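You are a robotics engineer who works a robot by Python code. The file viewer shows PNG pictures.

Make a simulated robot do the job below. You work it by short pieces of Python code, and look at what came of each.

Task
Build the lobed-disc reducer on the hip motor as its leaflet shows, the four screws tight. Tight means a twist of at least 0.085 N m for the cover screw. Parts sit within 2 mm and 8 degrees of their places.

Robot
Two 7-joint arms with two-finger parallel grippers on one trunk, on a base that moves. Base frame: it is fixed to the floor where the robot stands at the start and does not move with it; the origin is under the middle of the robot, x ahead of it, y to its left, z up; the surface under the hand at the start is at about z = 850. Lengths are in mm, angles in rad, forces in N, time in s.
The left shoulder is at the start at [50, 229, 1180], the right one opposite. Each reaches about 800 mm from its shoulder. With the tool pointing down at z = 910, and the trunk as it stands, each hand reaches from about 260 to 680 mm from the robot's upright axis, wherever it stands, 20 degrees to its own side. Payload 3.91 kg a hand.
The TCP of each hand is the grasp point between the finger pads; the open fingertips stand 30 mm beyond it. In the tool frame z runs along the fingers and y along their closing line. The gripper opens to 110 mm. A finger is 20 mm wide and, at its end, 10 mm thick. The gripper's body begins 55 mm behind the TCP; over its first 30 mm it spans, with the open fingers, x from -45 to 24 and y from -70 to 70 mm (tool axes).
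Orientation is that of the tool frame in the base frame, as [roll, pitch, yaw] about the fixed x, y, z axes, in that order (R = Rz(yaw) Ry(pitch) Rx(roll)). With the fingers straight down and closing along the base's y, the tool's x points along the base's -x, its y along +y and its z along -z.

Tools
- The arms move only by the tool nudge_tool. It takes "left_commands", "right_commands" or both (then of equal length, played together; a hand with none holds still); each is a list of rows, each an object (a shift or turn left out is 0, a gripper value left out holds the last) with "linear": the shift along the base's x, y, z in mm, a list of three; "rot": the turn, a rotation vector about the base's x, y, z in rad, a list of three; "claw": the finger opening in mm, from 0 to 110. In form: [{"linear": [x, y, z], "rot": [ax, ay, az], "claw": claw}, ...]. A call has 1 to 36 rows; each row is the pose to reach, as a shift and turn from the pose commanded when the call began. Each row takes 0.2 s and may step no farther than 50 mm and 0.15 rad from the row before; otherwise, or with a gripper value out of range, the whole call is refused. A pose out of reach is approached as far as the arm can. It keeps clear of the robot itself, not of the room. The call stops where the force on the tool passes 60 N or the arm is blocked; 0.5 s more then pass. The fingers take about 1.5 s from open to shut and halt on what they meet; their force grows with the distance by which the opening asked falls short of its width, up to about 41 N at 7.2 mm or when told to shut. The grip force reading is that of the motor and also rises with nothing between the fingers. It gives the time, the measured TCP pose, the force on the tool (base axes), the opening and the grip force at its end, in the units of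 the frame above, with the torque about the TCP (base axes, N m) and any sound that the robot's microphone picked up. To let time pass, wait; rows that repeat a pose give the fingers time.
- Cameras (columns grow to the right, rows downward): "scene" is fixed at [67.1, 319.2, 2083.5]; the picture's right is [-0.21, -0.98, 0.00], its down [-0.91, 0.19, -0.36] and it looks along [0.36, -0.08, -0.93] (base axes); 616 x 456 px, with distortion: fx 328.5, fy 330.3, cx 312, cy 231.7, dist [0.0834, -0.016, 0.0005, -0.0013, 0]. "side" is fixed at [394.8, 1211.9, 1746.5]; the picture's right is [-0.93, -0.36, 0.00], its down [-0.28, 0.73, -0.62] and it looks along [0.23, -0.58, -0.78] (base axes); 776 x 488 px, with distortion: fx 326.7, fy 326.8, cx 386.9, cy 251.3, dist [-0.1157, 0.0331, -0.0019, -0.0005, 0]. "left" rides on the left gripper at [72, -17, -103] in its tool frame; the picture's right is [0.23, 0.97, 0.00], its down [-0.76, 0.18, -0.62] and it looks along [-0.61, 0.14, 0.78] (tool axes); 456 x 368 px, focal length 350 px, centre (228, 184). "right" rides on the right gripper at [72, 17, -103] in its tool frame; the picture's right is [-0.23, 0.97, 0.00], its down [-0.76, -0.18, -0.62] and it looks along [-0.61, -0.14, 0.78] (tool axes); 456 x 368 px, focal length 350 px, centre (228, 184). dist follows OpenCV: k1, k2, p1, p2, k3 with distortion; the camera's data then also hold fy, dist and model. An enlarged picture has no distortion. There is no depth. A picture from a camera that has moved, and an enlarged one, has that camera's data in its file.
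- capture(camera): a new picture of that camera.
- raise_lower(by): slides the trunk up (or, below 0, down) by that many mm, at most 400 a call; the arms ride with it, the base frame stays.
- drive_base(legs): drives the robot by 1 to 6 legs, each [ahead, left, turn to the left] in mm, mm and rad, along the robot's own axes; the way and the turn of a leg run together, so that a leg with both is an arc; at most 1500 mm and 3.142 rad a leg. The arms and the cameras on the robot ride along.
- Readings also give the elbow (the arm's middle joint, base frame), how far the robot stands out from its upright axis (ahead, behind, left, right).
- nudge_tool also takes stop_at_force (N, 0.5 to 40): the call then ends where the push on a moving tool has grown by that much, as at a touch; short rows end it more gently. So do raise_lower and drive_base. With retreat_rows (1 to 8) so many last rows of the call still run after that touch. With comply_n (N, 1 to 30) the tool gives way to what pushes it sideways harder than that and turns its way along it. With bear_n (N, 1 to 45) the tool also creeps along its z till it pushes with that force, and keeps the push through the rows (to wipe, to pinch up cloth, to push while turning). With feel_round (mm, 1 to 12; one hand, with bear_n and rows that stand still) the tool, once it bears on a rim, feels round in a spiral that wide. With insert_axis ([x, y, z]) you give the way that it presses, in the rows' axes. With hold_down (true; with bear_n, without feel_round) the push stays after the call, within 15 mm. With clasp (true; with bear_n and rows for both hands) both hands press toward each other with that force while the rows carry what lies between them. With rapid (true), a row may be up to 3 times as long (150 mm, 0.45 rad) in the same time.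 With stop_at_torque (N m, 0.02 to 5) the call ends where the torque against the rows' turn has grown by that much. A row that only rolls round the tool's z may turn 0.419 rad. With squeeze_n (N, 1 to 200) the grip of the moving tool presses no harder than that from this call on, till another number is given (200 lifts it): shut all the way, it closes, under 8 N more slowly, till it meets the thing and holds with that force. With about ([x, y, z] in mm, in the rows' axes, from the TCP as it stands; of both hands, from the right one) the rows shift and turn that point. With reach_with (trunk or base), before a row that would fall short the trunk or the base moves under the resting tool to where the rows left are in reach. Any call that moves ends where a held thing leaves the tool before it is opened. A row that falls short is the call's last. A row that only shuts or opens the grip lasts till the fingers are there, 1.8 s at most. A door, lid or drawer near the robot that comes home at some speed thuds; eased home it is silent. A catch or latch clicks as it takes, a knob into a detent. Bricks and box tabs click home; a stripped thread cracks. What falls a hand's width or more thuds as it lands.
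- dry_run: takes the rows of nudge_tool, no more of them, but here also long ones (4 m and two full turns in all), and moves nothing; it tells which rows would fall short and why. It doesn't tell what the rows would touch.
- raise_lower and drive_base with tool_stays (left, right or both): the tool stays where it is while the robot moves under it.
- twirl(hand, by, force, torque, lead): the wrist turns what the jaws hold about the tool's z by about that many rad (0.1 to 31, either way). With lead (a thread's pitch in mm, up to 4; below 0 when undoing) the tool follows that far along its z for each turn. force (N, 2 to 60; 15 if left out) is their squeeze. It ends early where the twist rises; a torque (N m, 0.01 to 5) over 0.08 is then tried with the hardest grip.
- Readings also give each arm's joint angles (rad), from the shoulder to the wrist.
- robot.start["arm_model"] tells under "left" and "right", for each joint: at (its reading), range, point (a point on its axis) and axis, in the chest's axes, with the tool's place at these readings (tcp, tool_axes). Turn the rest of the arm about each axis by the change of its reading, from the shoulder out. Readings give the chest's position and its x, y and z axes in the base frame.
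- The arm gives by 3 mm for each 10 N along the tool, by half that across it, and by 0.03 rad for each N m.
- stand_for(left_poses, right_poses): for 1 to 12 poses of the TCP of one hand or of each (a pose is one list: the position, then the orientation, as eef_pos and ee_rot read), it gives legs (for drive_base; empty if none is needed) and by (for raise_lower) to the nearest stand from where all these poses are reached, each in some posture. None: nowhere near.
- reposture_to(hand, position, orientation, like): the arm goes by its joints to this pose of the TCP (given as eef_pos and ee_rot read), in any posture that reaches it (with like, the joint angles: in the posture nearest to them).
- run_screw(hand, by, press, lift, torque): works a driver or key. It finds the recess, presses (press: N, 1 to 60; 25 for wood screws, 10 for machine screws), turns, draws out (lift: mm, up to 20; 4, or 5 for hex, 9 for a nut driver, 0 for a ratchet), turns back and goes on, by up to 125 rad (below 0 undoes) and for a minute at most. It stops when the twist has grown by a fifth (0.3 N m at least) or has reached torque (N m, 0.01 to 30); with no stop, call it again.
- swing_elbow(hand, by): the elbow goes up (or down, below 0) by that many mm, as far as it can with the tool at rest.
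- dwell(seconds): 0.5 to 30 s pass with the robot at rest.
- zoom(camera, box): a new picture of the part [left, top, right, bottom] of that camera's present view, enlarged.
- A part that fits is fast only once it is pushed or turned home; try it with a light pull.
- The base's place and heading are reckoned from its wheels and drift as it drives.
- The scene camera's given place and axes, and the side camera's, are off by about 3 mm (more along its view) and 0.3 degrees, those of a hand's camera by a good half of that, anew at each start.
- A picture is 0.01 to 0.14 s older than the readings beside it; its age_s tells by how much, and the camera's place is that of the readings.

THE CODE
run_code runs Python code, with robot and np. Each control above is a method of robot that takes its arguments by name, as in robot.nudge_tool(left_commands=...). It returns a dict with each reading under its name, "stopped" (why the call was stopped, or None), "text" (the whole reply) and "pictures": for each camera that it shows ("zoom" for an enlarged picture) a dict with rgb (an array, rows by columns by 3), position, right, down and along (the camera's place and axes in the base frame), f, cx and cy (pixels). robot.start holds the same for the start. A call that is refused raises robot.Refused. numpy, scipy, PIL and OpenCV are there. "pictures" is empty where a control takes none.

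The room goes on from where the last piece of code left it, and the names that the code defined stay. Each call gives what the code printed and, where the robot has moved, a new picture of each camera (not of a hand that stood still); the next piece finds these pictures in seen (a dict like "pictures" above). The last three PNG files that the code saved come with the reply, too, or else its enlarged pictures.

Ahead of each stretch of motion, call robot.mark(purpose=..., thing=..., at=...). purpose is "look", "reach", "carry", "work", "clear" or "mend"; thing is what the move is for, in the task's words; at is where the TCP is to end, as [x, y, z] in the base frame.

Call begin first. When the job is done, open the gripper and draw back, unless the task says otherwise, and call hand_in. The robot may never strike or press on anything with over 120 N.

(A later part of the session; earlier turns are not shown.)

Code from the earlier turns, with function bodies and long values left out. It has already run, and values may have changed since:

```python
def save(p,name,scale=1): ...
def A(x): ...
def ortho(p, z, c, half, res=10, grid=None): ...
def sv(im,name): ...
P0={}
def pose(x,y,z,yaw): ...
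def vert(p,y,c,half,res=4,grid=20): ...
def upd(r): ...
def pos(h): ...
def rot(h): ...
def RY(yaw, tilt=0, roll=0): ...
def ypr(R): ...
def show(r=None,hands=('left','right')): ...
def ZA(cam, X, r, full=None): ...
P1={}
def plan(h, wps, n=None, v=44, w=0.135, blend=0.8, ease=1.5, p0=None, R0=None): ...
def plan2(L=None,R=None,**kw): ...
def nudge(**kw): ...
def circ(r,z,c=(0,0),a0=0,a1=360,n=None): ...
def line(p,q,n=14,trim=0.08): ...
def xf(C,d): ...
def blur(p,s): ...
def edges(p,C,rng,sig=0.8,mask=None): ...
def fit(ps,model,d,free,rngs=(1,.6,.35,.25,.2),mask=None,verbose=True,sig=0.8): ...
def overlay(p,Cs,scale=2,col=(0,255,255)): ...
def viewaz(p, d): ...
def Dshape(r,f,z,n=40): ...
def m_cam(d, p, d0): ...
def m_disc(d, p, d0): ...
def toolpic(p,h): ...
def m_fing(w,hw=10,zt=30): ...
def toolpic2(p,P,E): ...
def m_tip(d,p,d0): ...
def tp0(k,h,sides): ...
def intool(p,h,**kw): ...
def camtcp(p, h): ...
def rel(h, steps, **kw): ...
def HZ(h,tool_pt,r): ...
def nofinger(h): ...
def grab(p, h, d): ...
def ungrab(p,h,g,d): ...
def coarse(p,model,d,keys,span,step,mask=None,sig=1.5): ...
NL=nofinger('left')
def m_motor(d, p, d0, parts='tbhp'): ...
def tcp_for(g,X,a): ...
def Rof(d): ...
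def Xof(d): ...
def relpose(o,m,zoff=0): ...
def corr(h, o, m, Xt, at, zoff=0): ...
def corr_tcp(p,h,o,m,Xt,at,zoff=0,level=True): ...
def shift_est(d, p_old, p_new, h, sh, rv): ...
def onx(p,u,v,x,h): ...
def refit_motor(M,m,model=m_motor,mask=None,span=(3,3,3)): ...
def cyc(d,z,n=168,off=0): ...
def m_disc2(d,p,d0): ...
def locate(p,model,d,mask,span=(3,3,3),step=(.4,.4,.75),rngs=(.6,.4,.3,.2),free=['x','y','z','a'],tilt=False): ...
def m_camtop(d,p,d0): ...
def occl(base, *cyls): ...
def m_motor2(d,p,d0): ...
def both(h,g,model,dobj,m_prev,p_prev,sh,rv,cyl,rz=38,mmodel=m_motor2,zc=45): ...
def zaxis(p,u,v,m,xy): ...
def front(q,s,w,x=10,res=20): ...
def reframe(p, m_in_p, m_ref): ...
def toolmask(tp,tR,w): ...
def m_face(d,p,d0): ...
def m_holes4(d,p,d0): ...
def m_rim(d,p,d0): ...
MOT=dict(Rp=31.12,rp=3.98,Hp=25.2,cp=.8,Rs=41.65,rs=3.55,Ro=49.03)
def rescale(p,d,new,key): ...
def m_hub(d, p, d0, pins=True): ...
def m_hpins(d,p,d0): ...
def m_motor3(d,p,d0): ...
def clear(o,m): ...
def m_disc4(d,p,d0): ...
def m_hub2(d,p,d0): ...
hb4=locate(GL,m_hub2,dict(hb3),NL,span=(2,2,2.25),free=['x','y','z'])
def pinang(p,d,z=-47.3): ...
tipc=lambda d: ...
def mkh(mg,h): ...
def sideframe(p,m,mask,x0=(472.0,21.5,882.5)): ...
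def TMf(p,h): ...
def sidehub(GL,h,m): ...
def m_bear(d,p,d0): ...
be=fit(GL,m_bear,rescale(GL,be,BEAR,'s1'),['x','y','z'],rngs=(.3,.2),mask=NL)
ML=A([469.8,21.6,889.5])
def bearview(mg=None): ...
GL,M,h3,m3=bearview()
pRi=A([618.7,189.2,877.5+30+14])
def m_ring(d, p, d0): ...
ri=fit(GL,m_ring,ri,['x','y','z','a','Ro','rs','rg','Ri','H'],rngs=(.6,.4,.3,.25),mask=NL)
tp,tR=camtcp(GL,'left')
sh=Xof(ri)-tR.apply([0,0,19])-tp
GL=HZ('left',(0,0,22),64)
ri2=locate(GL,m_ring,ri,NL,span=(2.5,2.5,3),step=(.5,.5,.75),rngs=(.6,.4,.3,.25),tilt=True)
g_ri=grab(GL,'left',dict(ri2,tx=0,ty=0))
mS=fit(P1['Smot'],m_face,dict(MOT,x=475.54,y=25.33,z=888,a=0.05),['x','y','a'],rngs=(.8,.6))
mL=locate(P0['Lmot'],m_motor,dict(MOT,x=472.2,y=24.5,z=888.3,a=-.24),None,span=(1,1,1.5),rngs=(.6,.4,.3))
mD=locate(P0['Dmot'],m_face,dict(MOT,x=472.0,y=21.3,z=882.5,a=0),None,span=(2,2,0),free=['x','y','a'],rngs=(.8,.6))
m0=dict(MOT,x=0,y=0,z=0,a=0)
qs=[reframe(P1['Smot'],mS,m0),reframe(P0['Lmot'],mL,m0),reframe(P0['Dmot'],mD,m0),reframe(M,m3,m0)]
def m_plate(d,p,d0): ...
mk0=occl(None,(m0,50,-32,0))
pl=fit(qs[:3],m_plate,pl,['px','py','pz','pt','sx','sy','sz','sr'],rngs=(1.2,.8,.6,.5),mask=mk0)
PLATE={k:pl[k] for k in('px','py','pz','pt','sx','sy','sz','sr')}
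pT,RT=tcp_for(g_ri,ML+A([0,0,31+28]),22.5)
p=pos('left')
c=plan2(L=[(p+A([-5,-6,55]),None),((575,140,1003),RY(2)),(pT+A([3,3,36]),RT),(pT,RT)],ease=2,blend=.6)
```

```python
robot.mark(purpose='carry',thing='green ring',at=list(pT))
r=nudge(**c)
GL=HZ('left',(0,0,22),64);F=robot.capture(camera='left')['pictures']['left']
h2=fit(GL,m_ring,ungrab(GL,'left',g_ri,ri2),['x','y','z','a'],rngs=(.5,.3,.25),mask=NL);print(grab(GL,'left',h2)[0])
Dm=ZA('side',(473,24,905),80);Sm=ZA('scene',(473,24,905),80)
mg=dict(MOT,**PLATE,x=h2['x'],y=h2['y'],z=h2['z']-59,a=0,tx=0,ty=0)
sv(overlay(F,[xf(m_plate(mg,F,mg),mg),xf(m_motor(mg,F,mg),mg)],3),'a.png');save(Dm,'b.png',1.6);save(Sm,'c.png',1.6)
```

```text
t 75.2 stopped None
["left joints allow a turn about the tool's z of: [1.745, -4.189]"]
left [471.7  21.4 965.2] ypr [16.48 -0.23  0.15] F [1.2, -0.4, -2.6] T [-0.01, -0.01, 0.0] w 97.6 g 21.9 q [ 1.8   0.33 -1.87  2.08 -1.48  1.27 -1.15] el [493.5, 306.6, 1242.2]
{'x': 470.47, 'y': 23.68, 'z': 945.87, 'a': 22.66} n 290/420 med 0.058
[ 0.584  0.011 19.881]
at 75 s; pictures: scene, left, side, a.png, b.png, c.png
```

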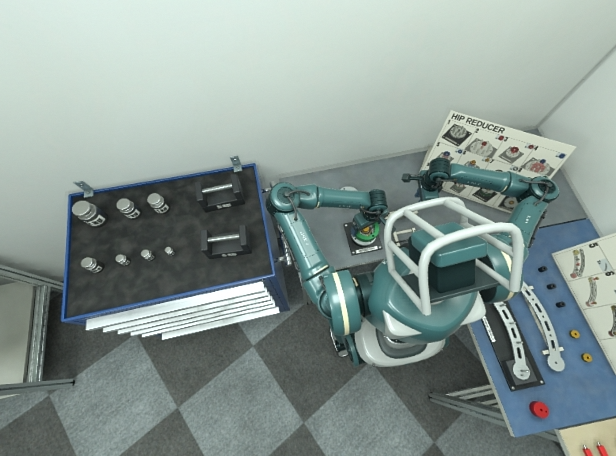

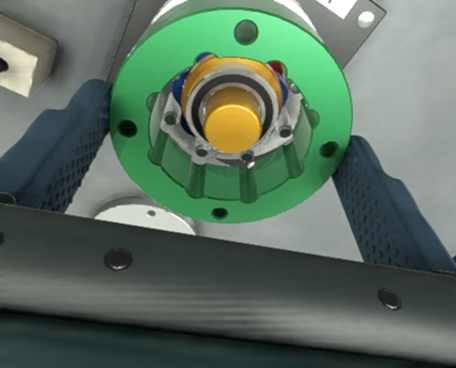

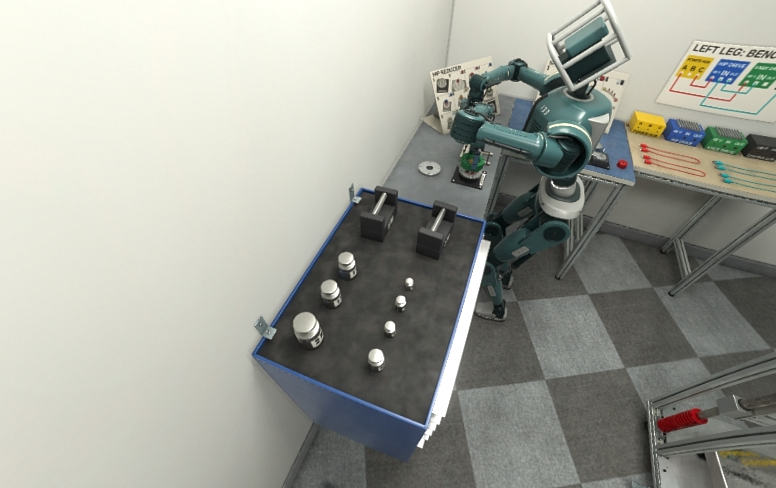

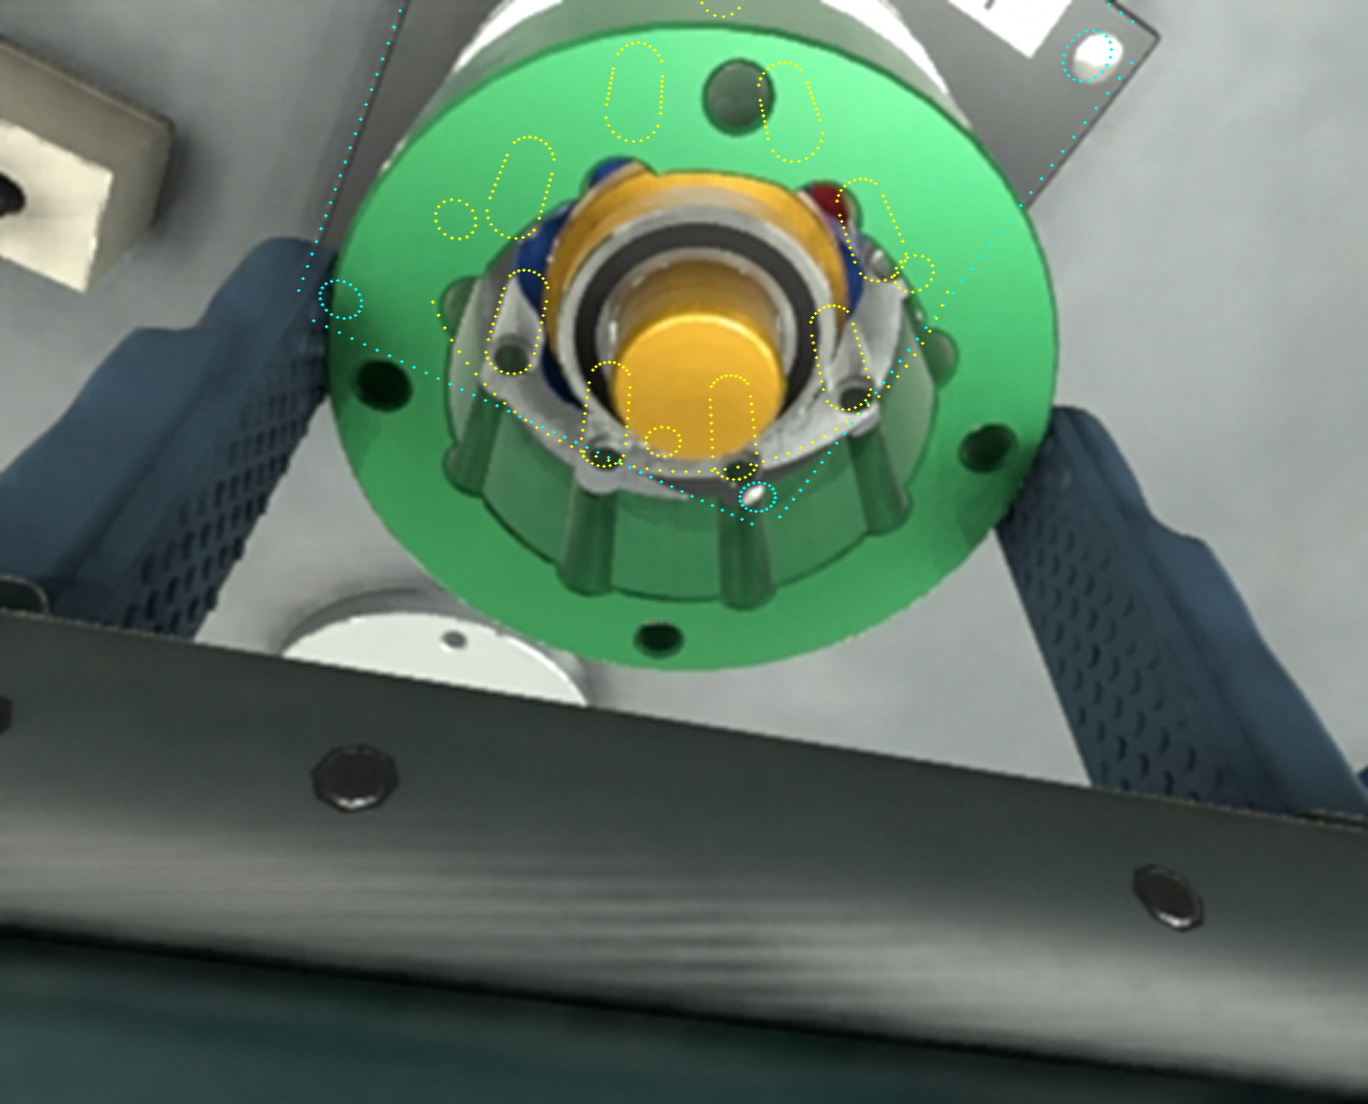

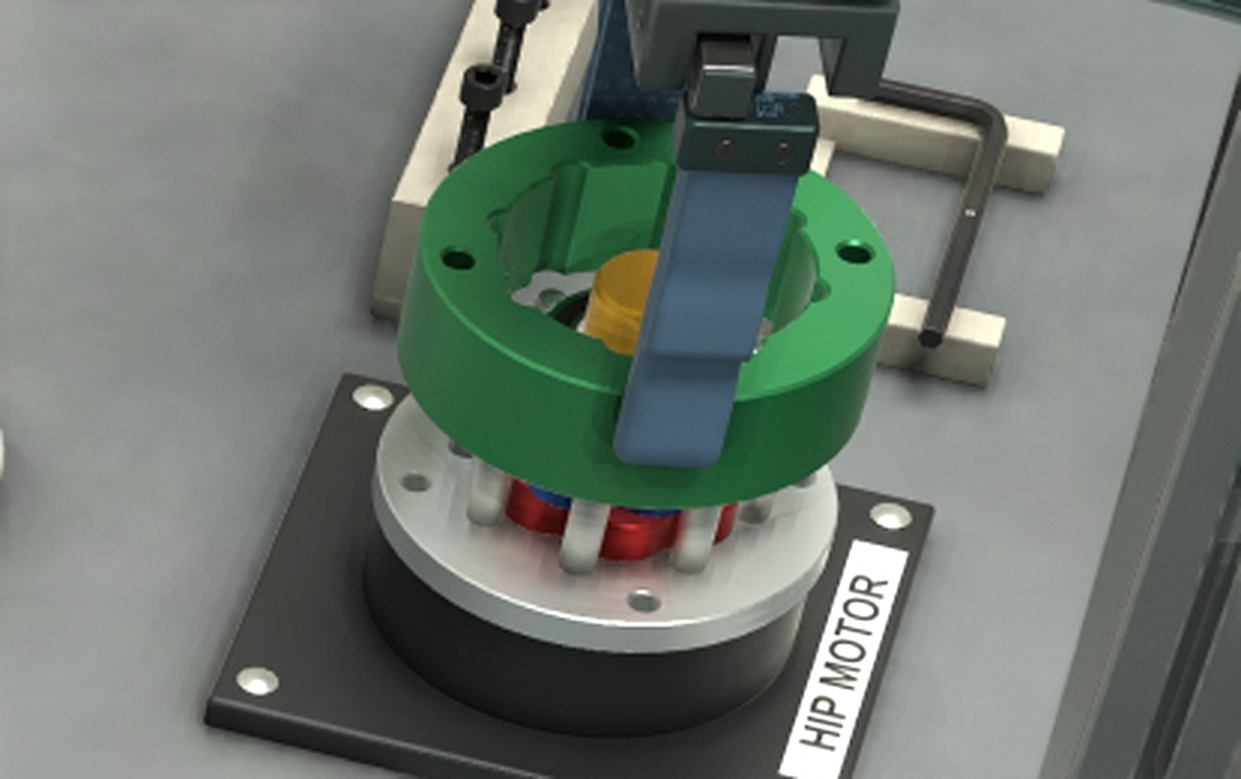

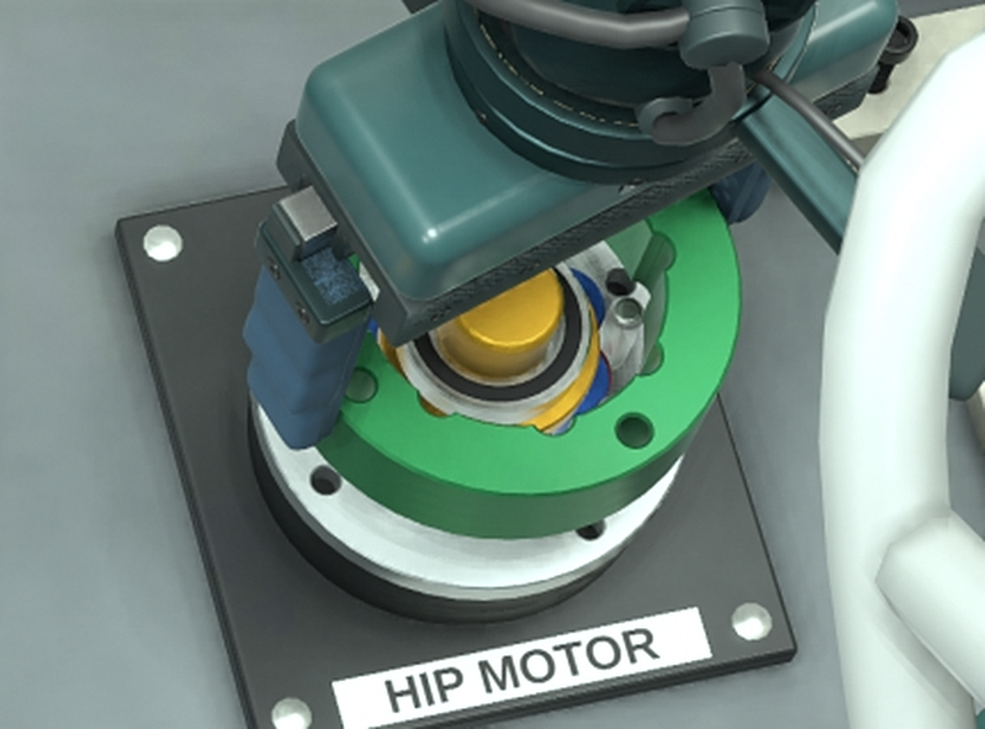

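```python
def stereo(X=(473,24,905),r=70):
    return reframe(ZA('scene',X,r),mS,m0),reframe(ZA('side',X,r),mD,m0)
def toolin(p,h,o_cam,o_mot):
    # tool pose in the motor frame, from the held part's pose in both frames
    tp,tR=camtcp(p,h);dR=Rof(o_mot)*Rof(o_cam).inv();return Xof(o_mot)+dR.apply(tp-Xof(o_cam)),dR*tR
def ringfit(GL,h2,z):
    qS,qD=stereo();o=dict(h2,x=0,y=0,z=z,tx=0,ty=0)
    TM=toolmask(*toolin(GL,'left',h2,o),97.7)
    o1=coarse(qD,m_ring,o,['x','y'],(3,4),(.4,.4),TM);o2=coarse(qS,m_ring,o,['x','y'],(3,3),(.4,.4),TM)
    dz=(o1['y']-o2['y'])/(-1.37+.25);o=dict(o,x=o1['x']-.1*dz,y=o2['y']+.25*dz,z=z+dz)
    o=fit([qS,qD],m_ring,o,['x','y','z','a'],rngs=(1.2,.8,.6,.5),mask=TM)
    return qS,qD,o
qS,qD,o=ringfit(GL,h2,57)
mg=dict(MOT,**PLATE,x=h2['x']-o['x'],y=h2['y']-o['y'],z=h2['z']-o['z'],a=h2['a']-o['a'],tx=0,ty=0)
def m_ptops(d,p,d0):
    return np.vstack([circ(2.75,25.7,(31.12*np.cos(k*np.pi/4),31.12*np.sin(k*np.pi/4)),n=14) for k in range(8)])
sv(np.hstack([overlay(qS,xf(m_ring(o,qS,o),o),1.3)[:592],overlay(qD,xf(m_ring(o,qD,o),o),1.3)[:592]]),'a.png')
sv(overlay(GL,[xf(m_plate(mg,GL,mg),mg),xf(m_ptops(mg,GL,mg),mg),xf(m_bear(be,GL,dict(mg,z=mg['z']+35.2)),dict(mg,z=mg['z']+35.2))],3),'b.png')
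```

```text
{'x': 1.14, 'y': -0.33, 'z': 56.08, 'a': 22.75} n 352/840 med 0.079
at 75 s; pictures: a.png, b.png
```

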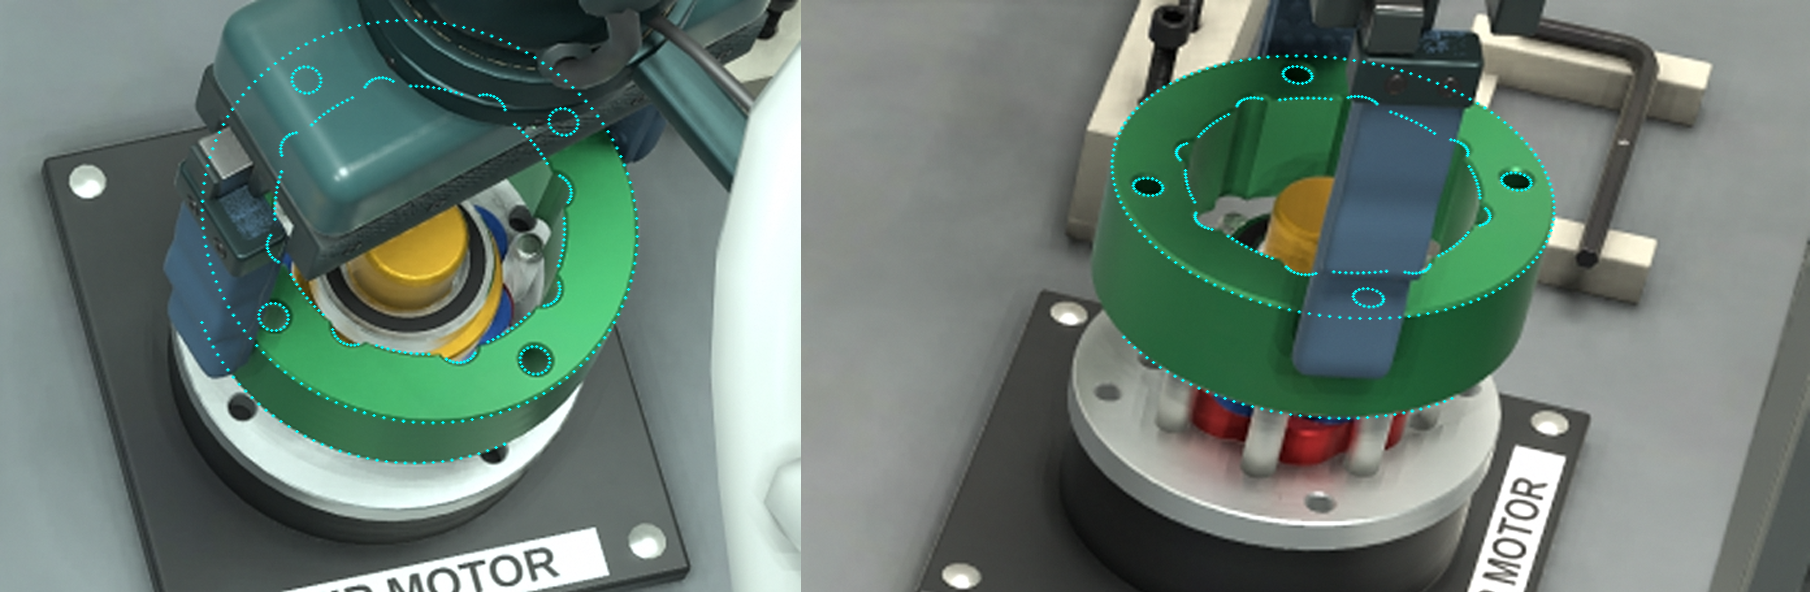

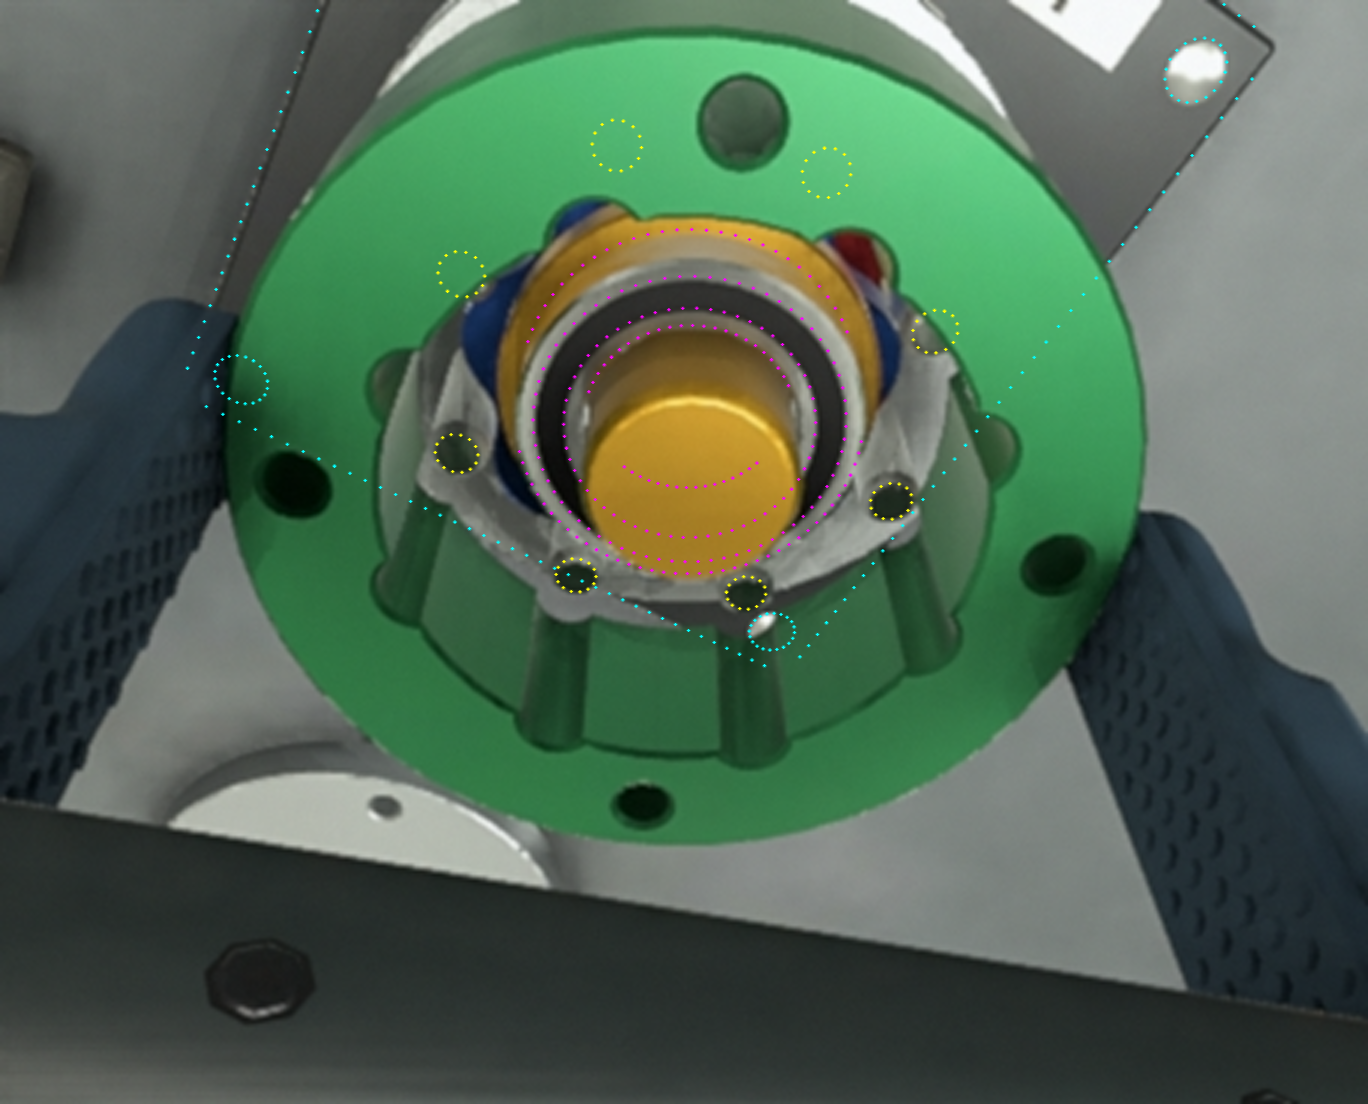

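```python
rv=A([0,0,-np.radians(.25)])
robot.mark(purpose='carry',thing='green ring',at=list(pos('left')+A([-1.1,.3,-28])))
r=rel('left',[((-.8,.25,-.3),rv)]+[((-1.1,.33,z),rv) for z in(-1.5,-3.5,-6,-10,-14.5,-19,-23,-26,-28.5,-30.5,-32)],stop_at_force=8)
GL=HZ('left',(0,0,22),64)
h3=fit(GL,m_ring,ungrab(GL,'left',g_ri,ri2),['x','y','z','a'],rngs=(.5,.3,.25),mask=NL);print(grab(GL,'left',h3)[0])
qS,qD,o=ringfit(GL,h3,56.1-(965.2-pos('left')[2]))
sv(np.hstack([overlay(qS,xf(m_ring(o,qS,o),o),1.3)[:592],overlay(qD,xf(m_ring(o,qD,o),o),1.3)[:592]]),'a.png')
```

```text
t 78.2 stopped stopped in row 12 (left hand): the force on the tool changed by as much as was asked; the commanded pose now lies on the row's line, as far along as the tool got
["left joints allow a turn about the tool's z of: [1.745, -4.712]", "stopped in row 12 (left hand): the force on the tool changed by as much as was asked; the commanded pose now lies on the row's line, as far along as the tool got"]
left [470.9  21.9 937.9] ypr [16.48 -0.23  0.15] F [-0.4, 0.4, -2.2] T [-0.02, -0.01, 0.01] w 97.6 g 22.4 q [ 1.75  0.31 -1.92  2.07 -1.56  1.24 -1.13] el [494.7, 305.0, 1226.9]
{'x': 469.22, 'y': 24.23, 'z': 918.19, 'a': 22.46} n 279/420 med 0.078
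[ 0.608 -0.01  19.849]
{'x': -0.24, 'y': -0.12, 'z': 27.62, 'a': 22.73} n 333/840 med 0.097
at 78 s; pictures: scene, left, side, a.png
```

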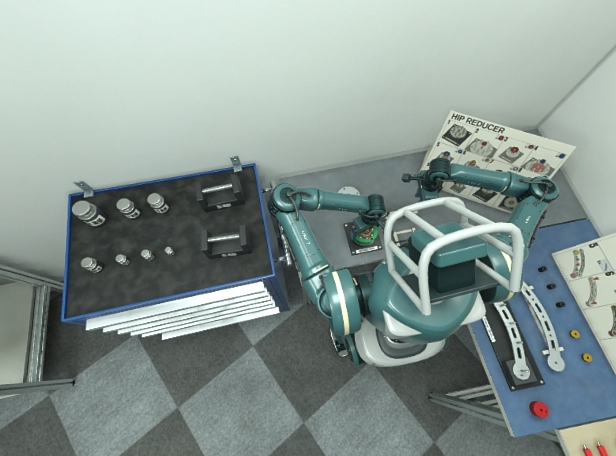

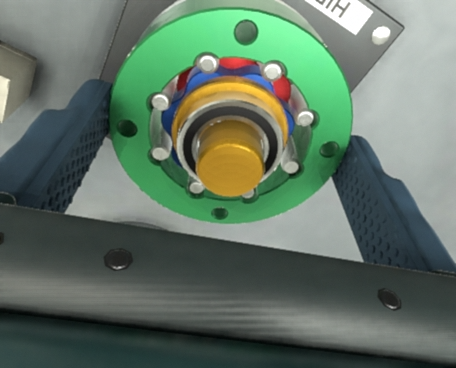

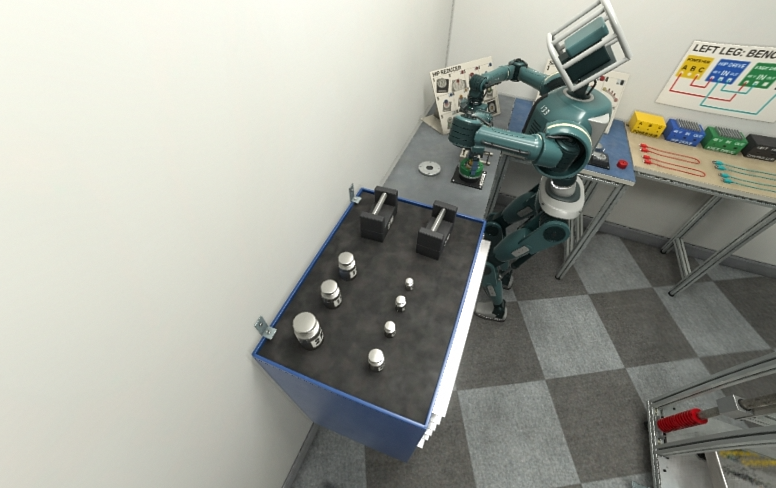

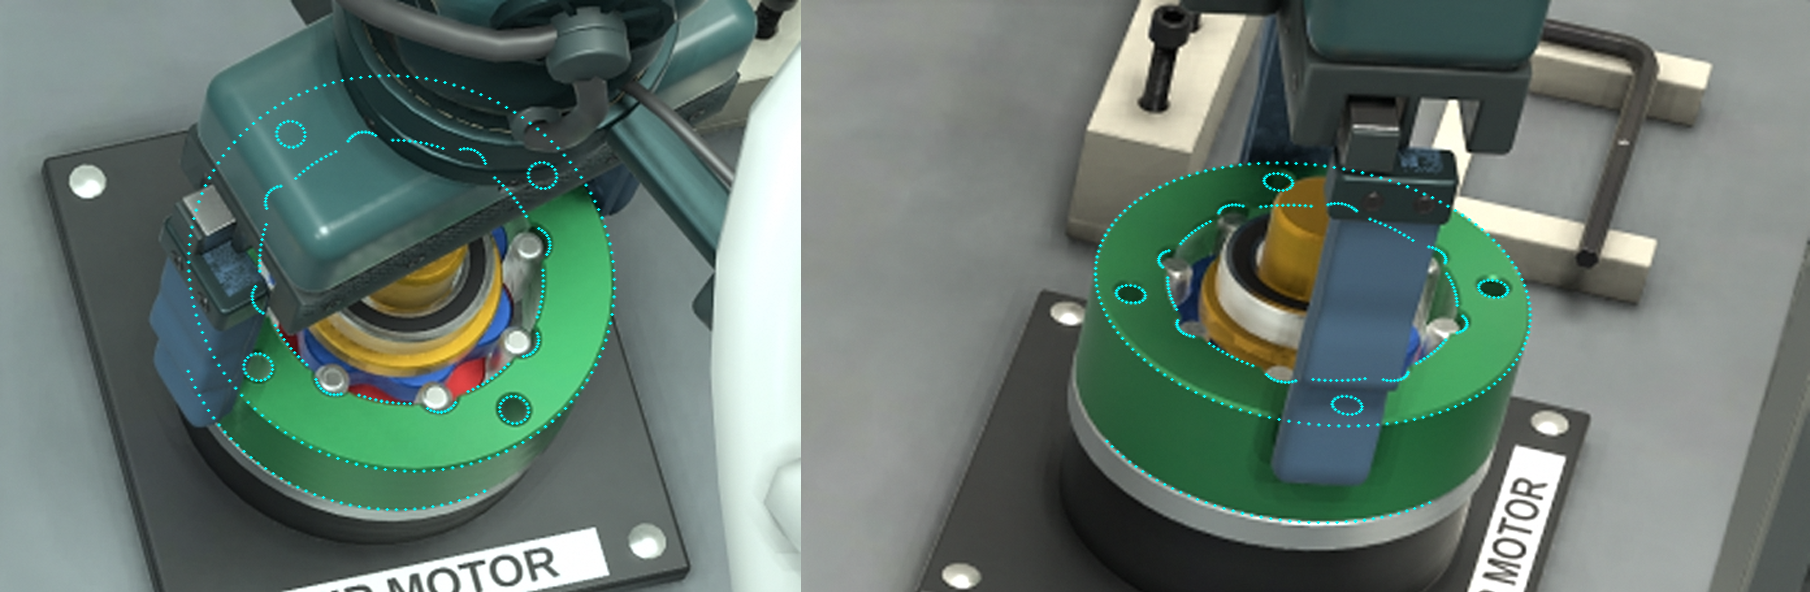

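```python
robot.mark(purpose='clear',thing='green ring',at=list(pos('left')+A([0,0,45])))
r=rel('left',[((.2,.1,-.3),(0,0,-.003),None),((.2,.1,-.3),(0,0,-.003),110)])
p=pos('left');pCo=A([647.5,34.5,860.5+30+16])
c=plan2(L=[(p+A([0,0,45]),None,110),((570,30,985),RY(8),110),(pCo+A([-8,0,32]),RY(5),110),(pCo,RY(5),110)],ease=2);print(len(c['left_commands']),robot.dry_run(**c)['text'])
robot.mark(purpose='reach',thing='cover',at=list(pCo))
r=nudge(**c)
GL=HZ('left',(0,0,46),64)
def m_cov(d,p,d0):  # origin: centre of the top face, +x toward a screw hole
    az=viewaz(p,d0);c=d['c'];o=[circ(d['Ro'],-c,(0,0),az+75,az+285,80),circ(d['Ro']-d['co'],0,(0,0),az-60,az+60,40),circ(d['Ro'],-d['H']+c,(0,0),az-50,az+50,40),circ(d['rc'],-c,(0,0),n=60)]
    for k in range(4):
        a=np.radians(90*k);o.append(circ(d['rs'],-c,(d['Rs']*np.cos(a),d['Rs']*np.sin(a)),n=20))
    return np.vstack(o)
co=dict(x=648,y=35.5,z=860,a=11.8,Ro=49.05,Rs=41.65,rs=3.35,rc=16,c=.6,co=.3,H=11)
co=locate(GL,m_cov,co,NL,span=(4,4,3),step=(.5,.5,1),rngs=(1,.7,.5))
co=fit(GL,m_cov,co,['x','y','z','a','rs','rc','co','H'],rngs=(.6,.4,.3,.25),mask=NL)
print(grab(GL,'left',co)[0]);sv(overlay(GL,xf(m_cov(co,GL,co),co),2.6),'a.png')
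qS,qD=stereo();o=fit([qS],m_ring,o,['x','y','a'],rngs=(.8,.6,.5));b=fit([qS],m_bear,dict(be,x=0,y=0,z=35.3),['x','y'],rngs=(.8,.6),mask=occl(None,(m0,13,35.5,50)))
```

```text
t 78.9 stopped None
["left joints allow a turn about the tool's z of: [1.745, -4.712]"]
left [470.9  21.8 938. ] ypr [16.48 -0.23  0.15] F [0.6, 0.6, -0.5] T [0.0, -0.01, 0.03] w 109.8 g 0.0 q [ 1.75  0.31 -1.92  2.07 -1.56  1.23 -1.13] el [494.7, 305.0, 1226.9]
8 every row is in reach
t 80.9 stopped None
["left joints allow a turn about the tool's z of: [1.047, -5.061]"]
left [647.5  35.  904.8] ypr [4.73 0.29 0.09] F [0.0, 0.0, -0.2] T [0.04, 0.02, 0.05] w 109.8 g 0.1 q [ 1.6   0.24 -1.9   1.39 -1.49  1.26 -1.93] el [505.5, 284.0, 1183.4]
{'x': 648.07, 'y': 36.78, 'z': 861.4, 'a': 12.14} n 218/300 med 0.096
{'x': 648.33, 'y': 36.89, 'z': 861.18, 'a': 12.34, 'rs': 3.47, 'rc': 15.84, 'co': 0.09, 'H': 11.45} n 208/300 med 0.064
[-0.378 -0.042 42.957]
{'x': -0.41, 'y': 0.02, 'a': 22.59} n 316/420 med 0.149
{'x': 0.19, 'y': 0.45} n 179/240 med 0.057
at 81 s; pictures: scene, left, side, a.png
```

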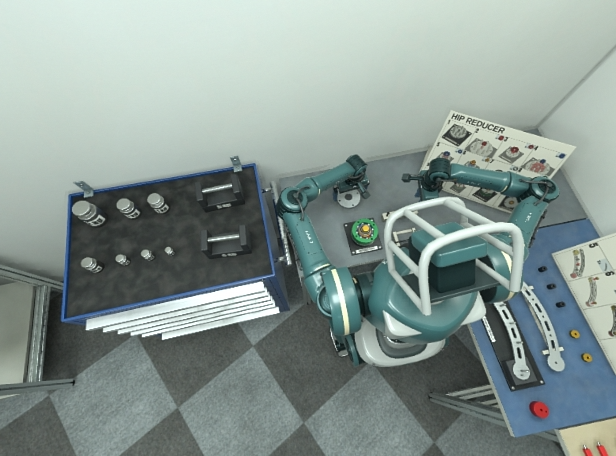

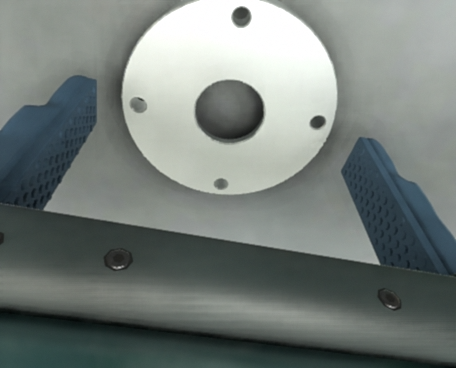

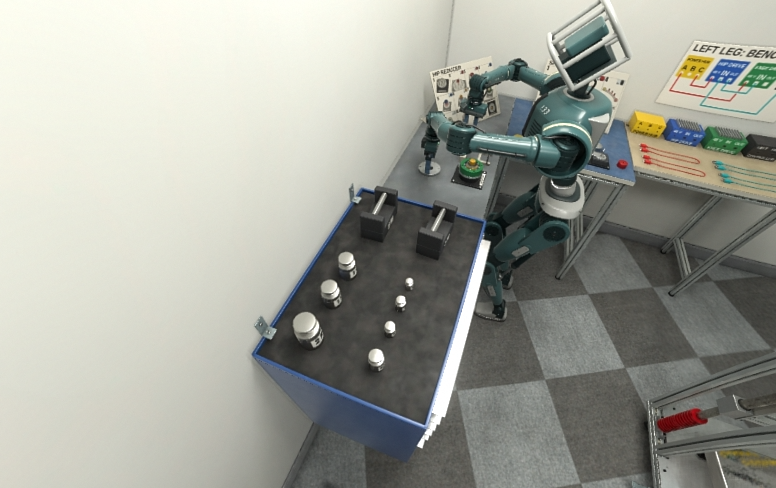

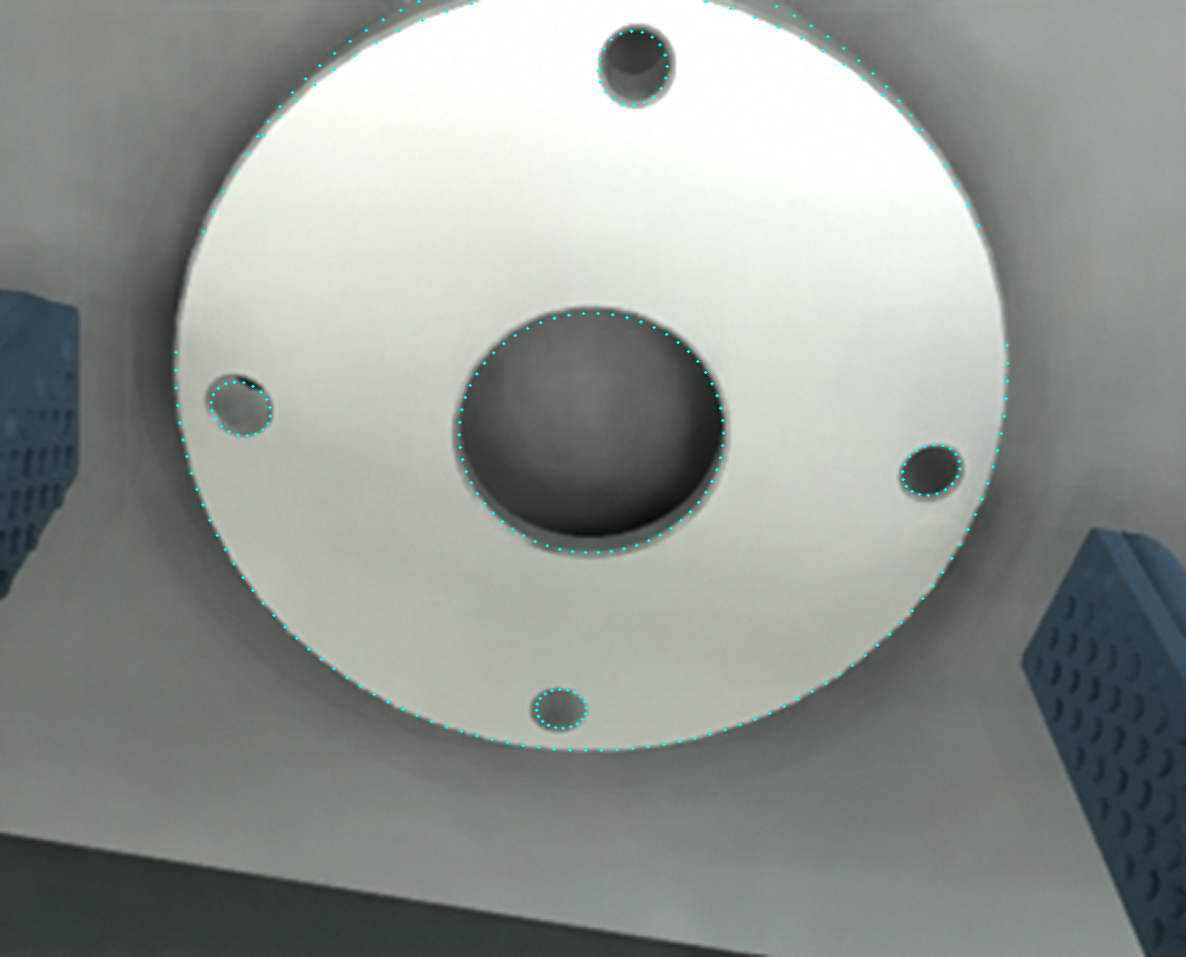

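```python
def m_cov(d,p,d0):
    az=viewaz(p,d0);c=d['c'];o=[circ(d['Ro'],-c,(0,0),az+120,az+240,50),circ(d['Ro']-d['co'],0,(0,0),az-70,az+70,50),circ(d['rc'],0,(0,0),n=60)]
    if d.get('low'): o.append(circ(d['Ro'],-d['H']+c,(0,0),az-60,az+60,40))
    for k in range(4):
        a=np.radians(90*k);o.append(circ(d['rs'],0,(d['Rs']*np.cos(a),d['Rs']*np.sin(a)),n=24))
    return np.vstack(o)
co=fit(GL,m_cov,dict(co,rs=3.95,rc=16.5,co=.5,a=11.9),['x','y','z','a','rs','rc','co','Ro'],rngs=(.6,.4,.3,.25),mask=NL)
tp,tR=camtcp(GL,'left');sh=Xof(co)-tR.apply([0,0,22.5])-tp;print(sh)
robot.mark(purpose='reach',thing='cover',at=list(pos('left')+sh))
r=rel('left',[(sh*A([f,f,g]),None,110) for f,g in((.8,.25),(1,.65),(1,.92),(1,1))]+[(sh,None,0)],squeeze_n=25)
GL=HZ('left',(0,0,22),64)
co2=locate(GL,m_cov,co,NL,span=(2.5,2.5,3),step=(.5,.5,.75),rngs=(.6,.4,.3,.25),tilt=True);g_co=grab(GL,'left',dict(co2,tx=0,ty=0));print(g_co[0])
sv(overlay(GL,xf(m_cov(co2,GL,co2),co2),2),'a.png')
```

```text
{'x': 648.07, 'y': 36.78, 'z': 861.27, 'a': 11.74, 'rs': 3.81, 'rc': 16.42, 'co': 0.49, 'Ro': 49.24} n 197/256 med 0.046
[  0.262  -0.084 -20.365]
t 82.9 stopped None
["left joints allow a turn about the tool's z of: [1.047, -5.061]"]
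left [647.   34.4 887. ] ypr [ 4.85  0.29 -0.21] F [-0.2, 0.4, 0.0] T [-0.04, 0.06, -0.03] w 97.5 g 24.9 q [ 1.57  0.24 -1.91  1.37 -1.51  1.23 -1.94] el [502.8, 282.0, 1175.4]
{'x': 647.37, 'y': 36.19, 'z': 861.64, 'a': 11.78, 'tx': 0.2, 'ty': -0.14} n 187/256 med 0.038
[-0.042  0.025 23.897]
at 83 s; pictures: scene, left, side, a.png
```

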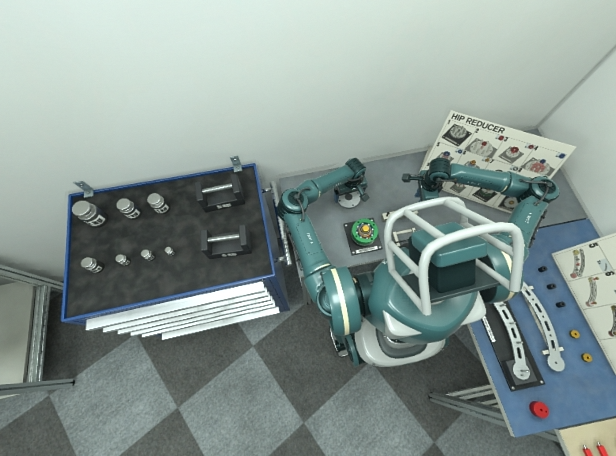

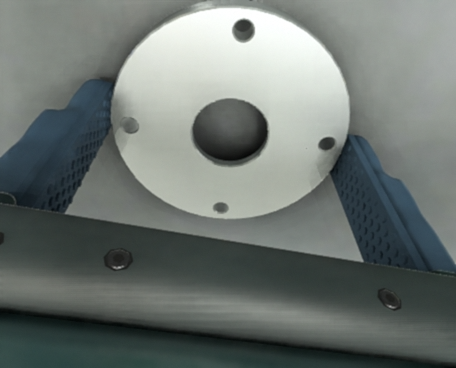

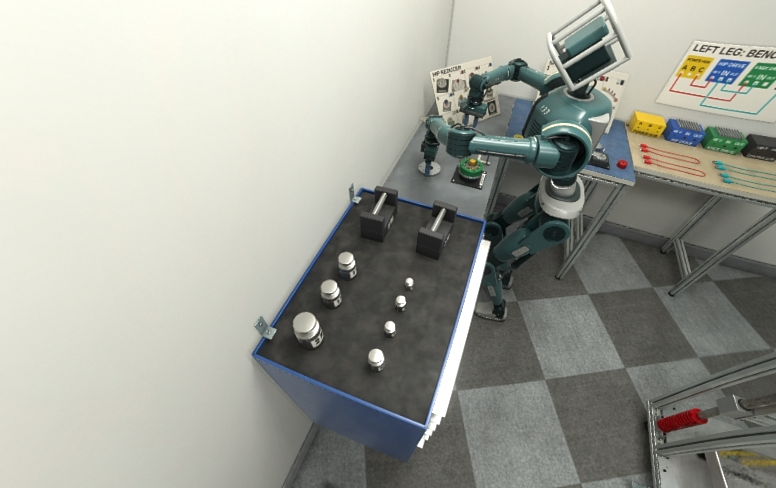

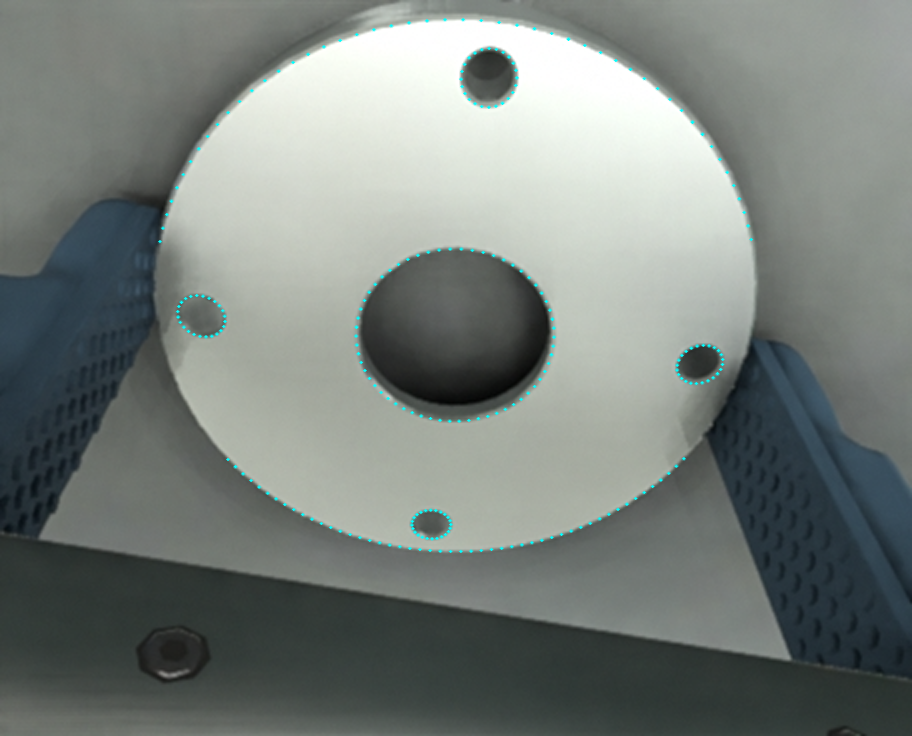

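```python
pT,RT=tcp_for(g_co,ML+A([0,0,43+11.7]),22.5);print(pT,ypr(RT))
p=pos('left')
c=plan2(L=[(p+A([-4,0,55]),None),((600,31,995),RY(9)),(pT+A([3,0,26]),RT),(pT,RT)],ease=2,blend=.6);print(len(c['left_commands']),robot.dry_run(**c)['text'])
print([np.round(p+A(x['linear'])).tolist() for x in c['left_commands']])
robot.mark(purpose='carry',thing='cover',at=list(pT))
r=nudge(**c)
def covfit(z):
    GL=HZ('left',(0,0,22),64)
    h=fit(GL,m_cov,ungrab(GL,'left',g_co,co2),['x','y','z','a'],rngs=(.5,.3,.25),mask=NL);print(grab(GL,'left',h)[0],h['tx'],h['ty'])
    qS,qD=stereo();o=dict(h,x=0,y=0,z=z,tx=0,ty=0,low=1,H=11.7)
    TM=toolmask(*toolin(GL,'left',h,o),97.7)
    o1=coarse(qD,m_cov,o,['x','y'],(3,4),(.4,.4),TM);o2=coarse(qS,m_cov,o,['x','y'],(3,3),(.4,.4),TM)
    dz=(o1['y']-o2['y'])/(-1.37+.25);o=dict(o,x=o1['x']-.1*dz,y=o2['y']+.25*dz,z=z+dz)
    o=fit([qS,qD],m_cov,o,['x','y','z','a','H'],rngs=(1.2,.8,.6,.5),mask=TM)
    sv(np.hstack([overlay(qS,xf(m_cov(o,qS,o),o),1.3)[:592],overlay(qD,xf(m_cov(o,qD,o),o),1.3)[:592]]),'a.png')
    return GL,h,o
GL,h2,o=covfit(pos('left')[2]-23.9-889.5)
mg=dict(MOT,**PLATE,x=h2['x']-o['x'],y=h2['y']-o['y'],z=h2['z']-o['z'],a=h2['a']-o['a'],tx=0,ty=0)
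hh=dict(hb4,x=mg['x'],y=mg['y'],z=mg['z']+49.9)
sv(overlay(GL,[xf(m_plate(mg,GL,mg),mg),xf(m_hub2(hh,GL,hh),hh)],2.5),'b.png')
```

```text
[469.579  21.551 968.096] [15.599  0.442 -0.088]
9 every row is in reach
[[646.0, 34.0, 897.0], [644.0, 34.0, 926.0], [628.0, 33.0, 961.0], [602.0, 31.0, 989.0], [565.0, 28.0, 995.0], [526.0, 25.0, 994.0], [487.0, 23.0, 993.0], [471.0, 22.0, 977.0], [470.0, 22.0, 968.0]]
t 85.0 stopped None
["left joints allow a turn about the tool's z of: [1.745, -4.189]"]
left [470.2  21.2 967.1] ypr [15.56  0.52  0.03] F [-0.1, 0.1, -1.9] T [-0.04, 0.0, 0.01] w 97.4 g 24.2 q [ 1.81  0.32 -1.87  2.09 -1.49  1.27 -1.15] el [492.2, 307.1, 1242.0]
{'x': 471.54, 'y': 23.02, 'z': 940.9, 'a': 22.54} n 216/256 med 0.065
[-0.01   0.019 23.862] 0.048900190517768345 -0.16717359595720538
{'x': 1.33, 'y': -1.35, 'z': 52.57, 'a': 22.48, 'H': 11.54} n 193/592 med 0.150
at 85 s; pictures: scene, left, side, a.png, b.png
```

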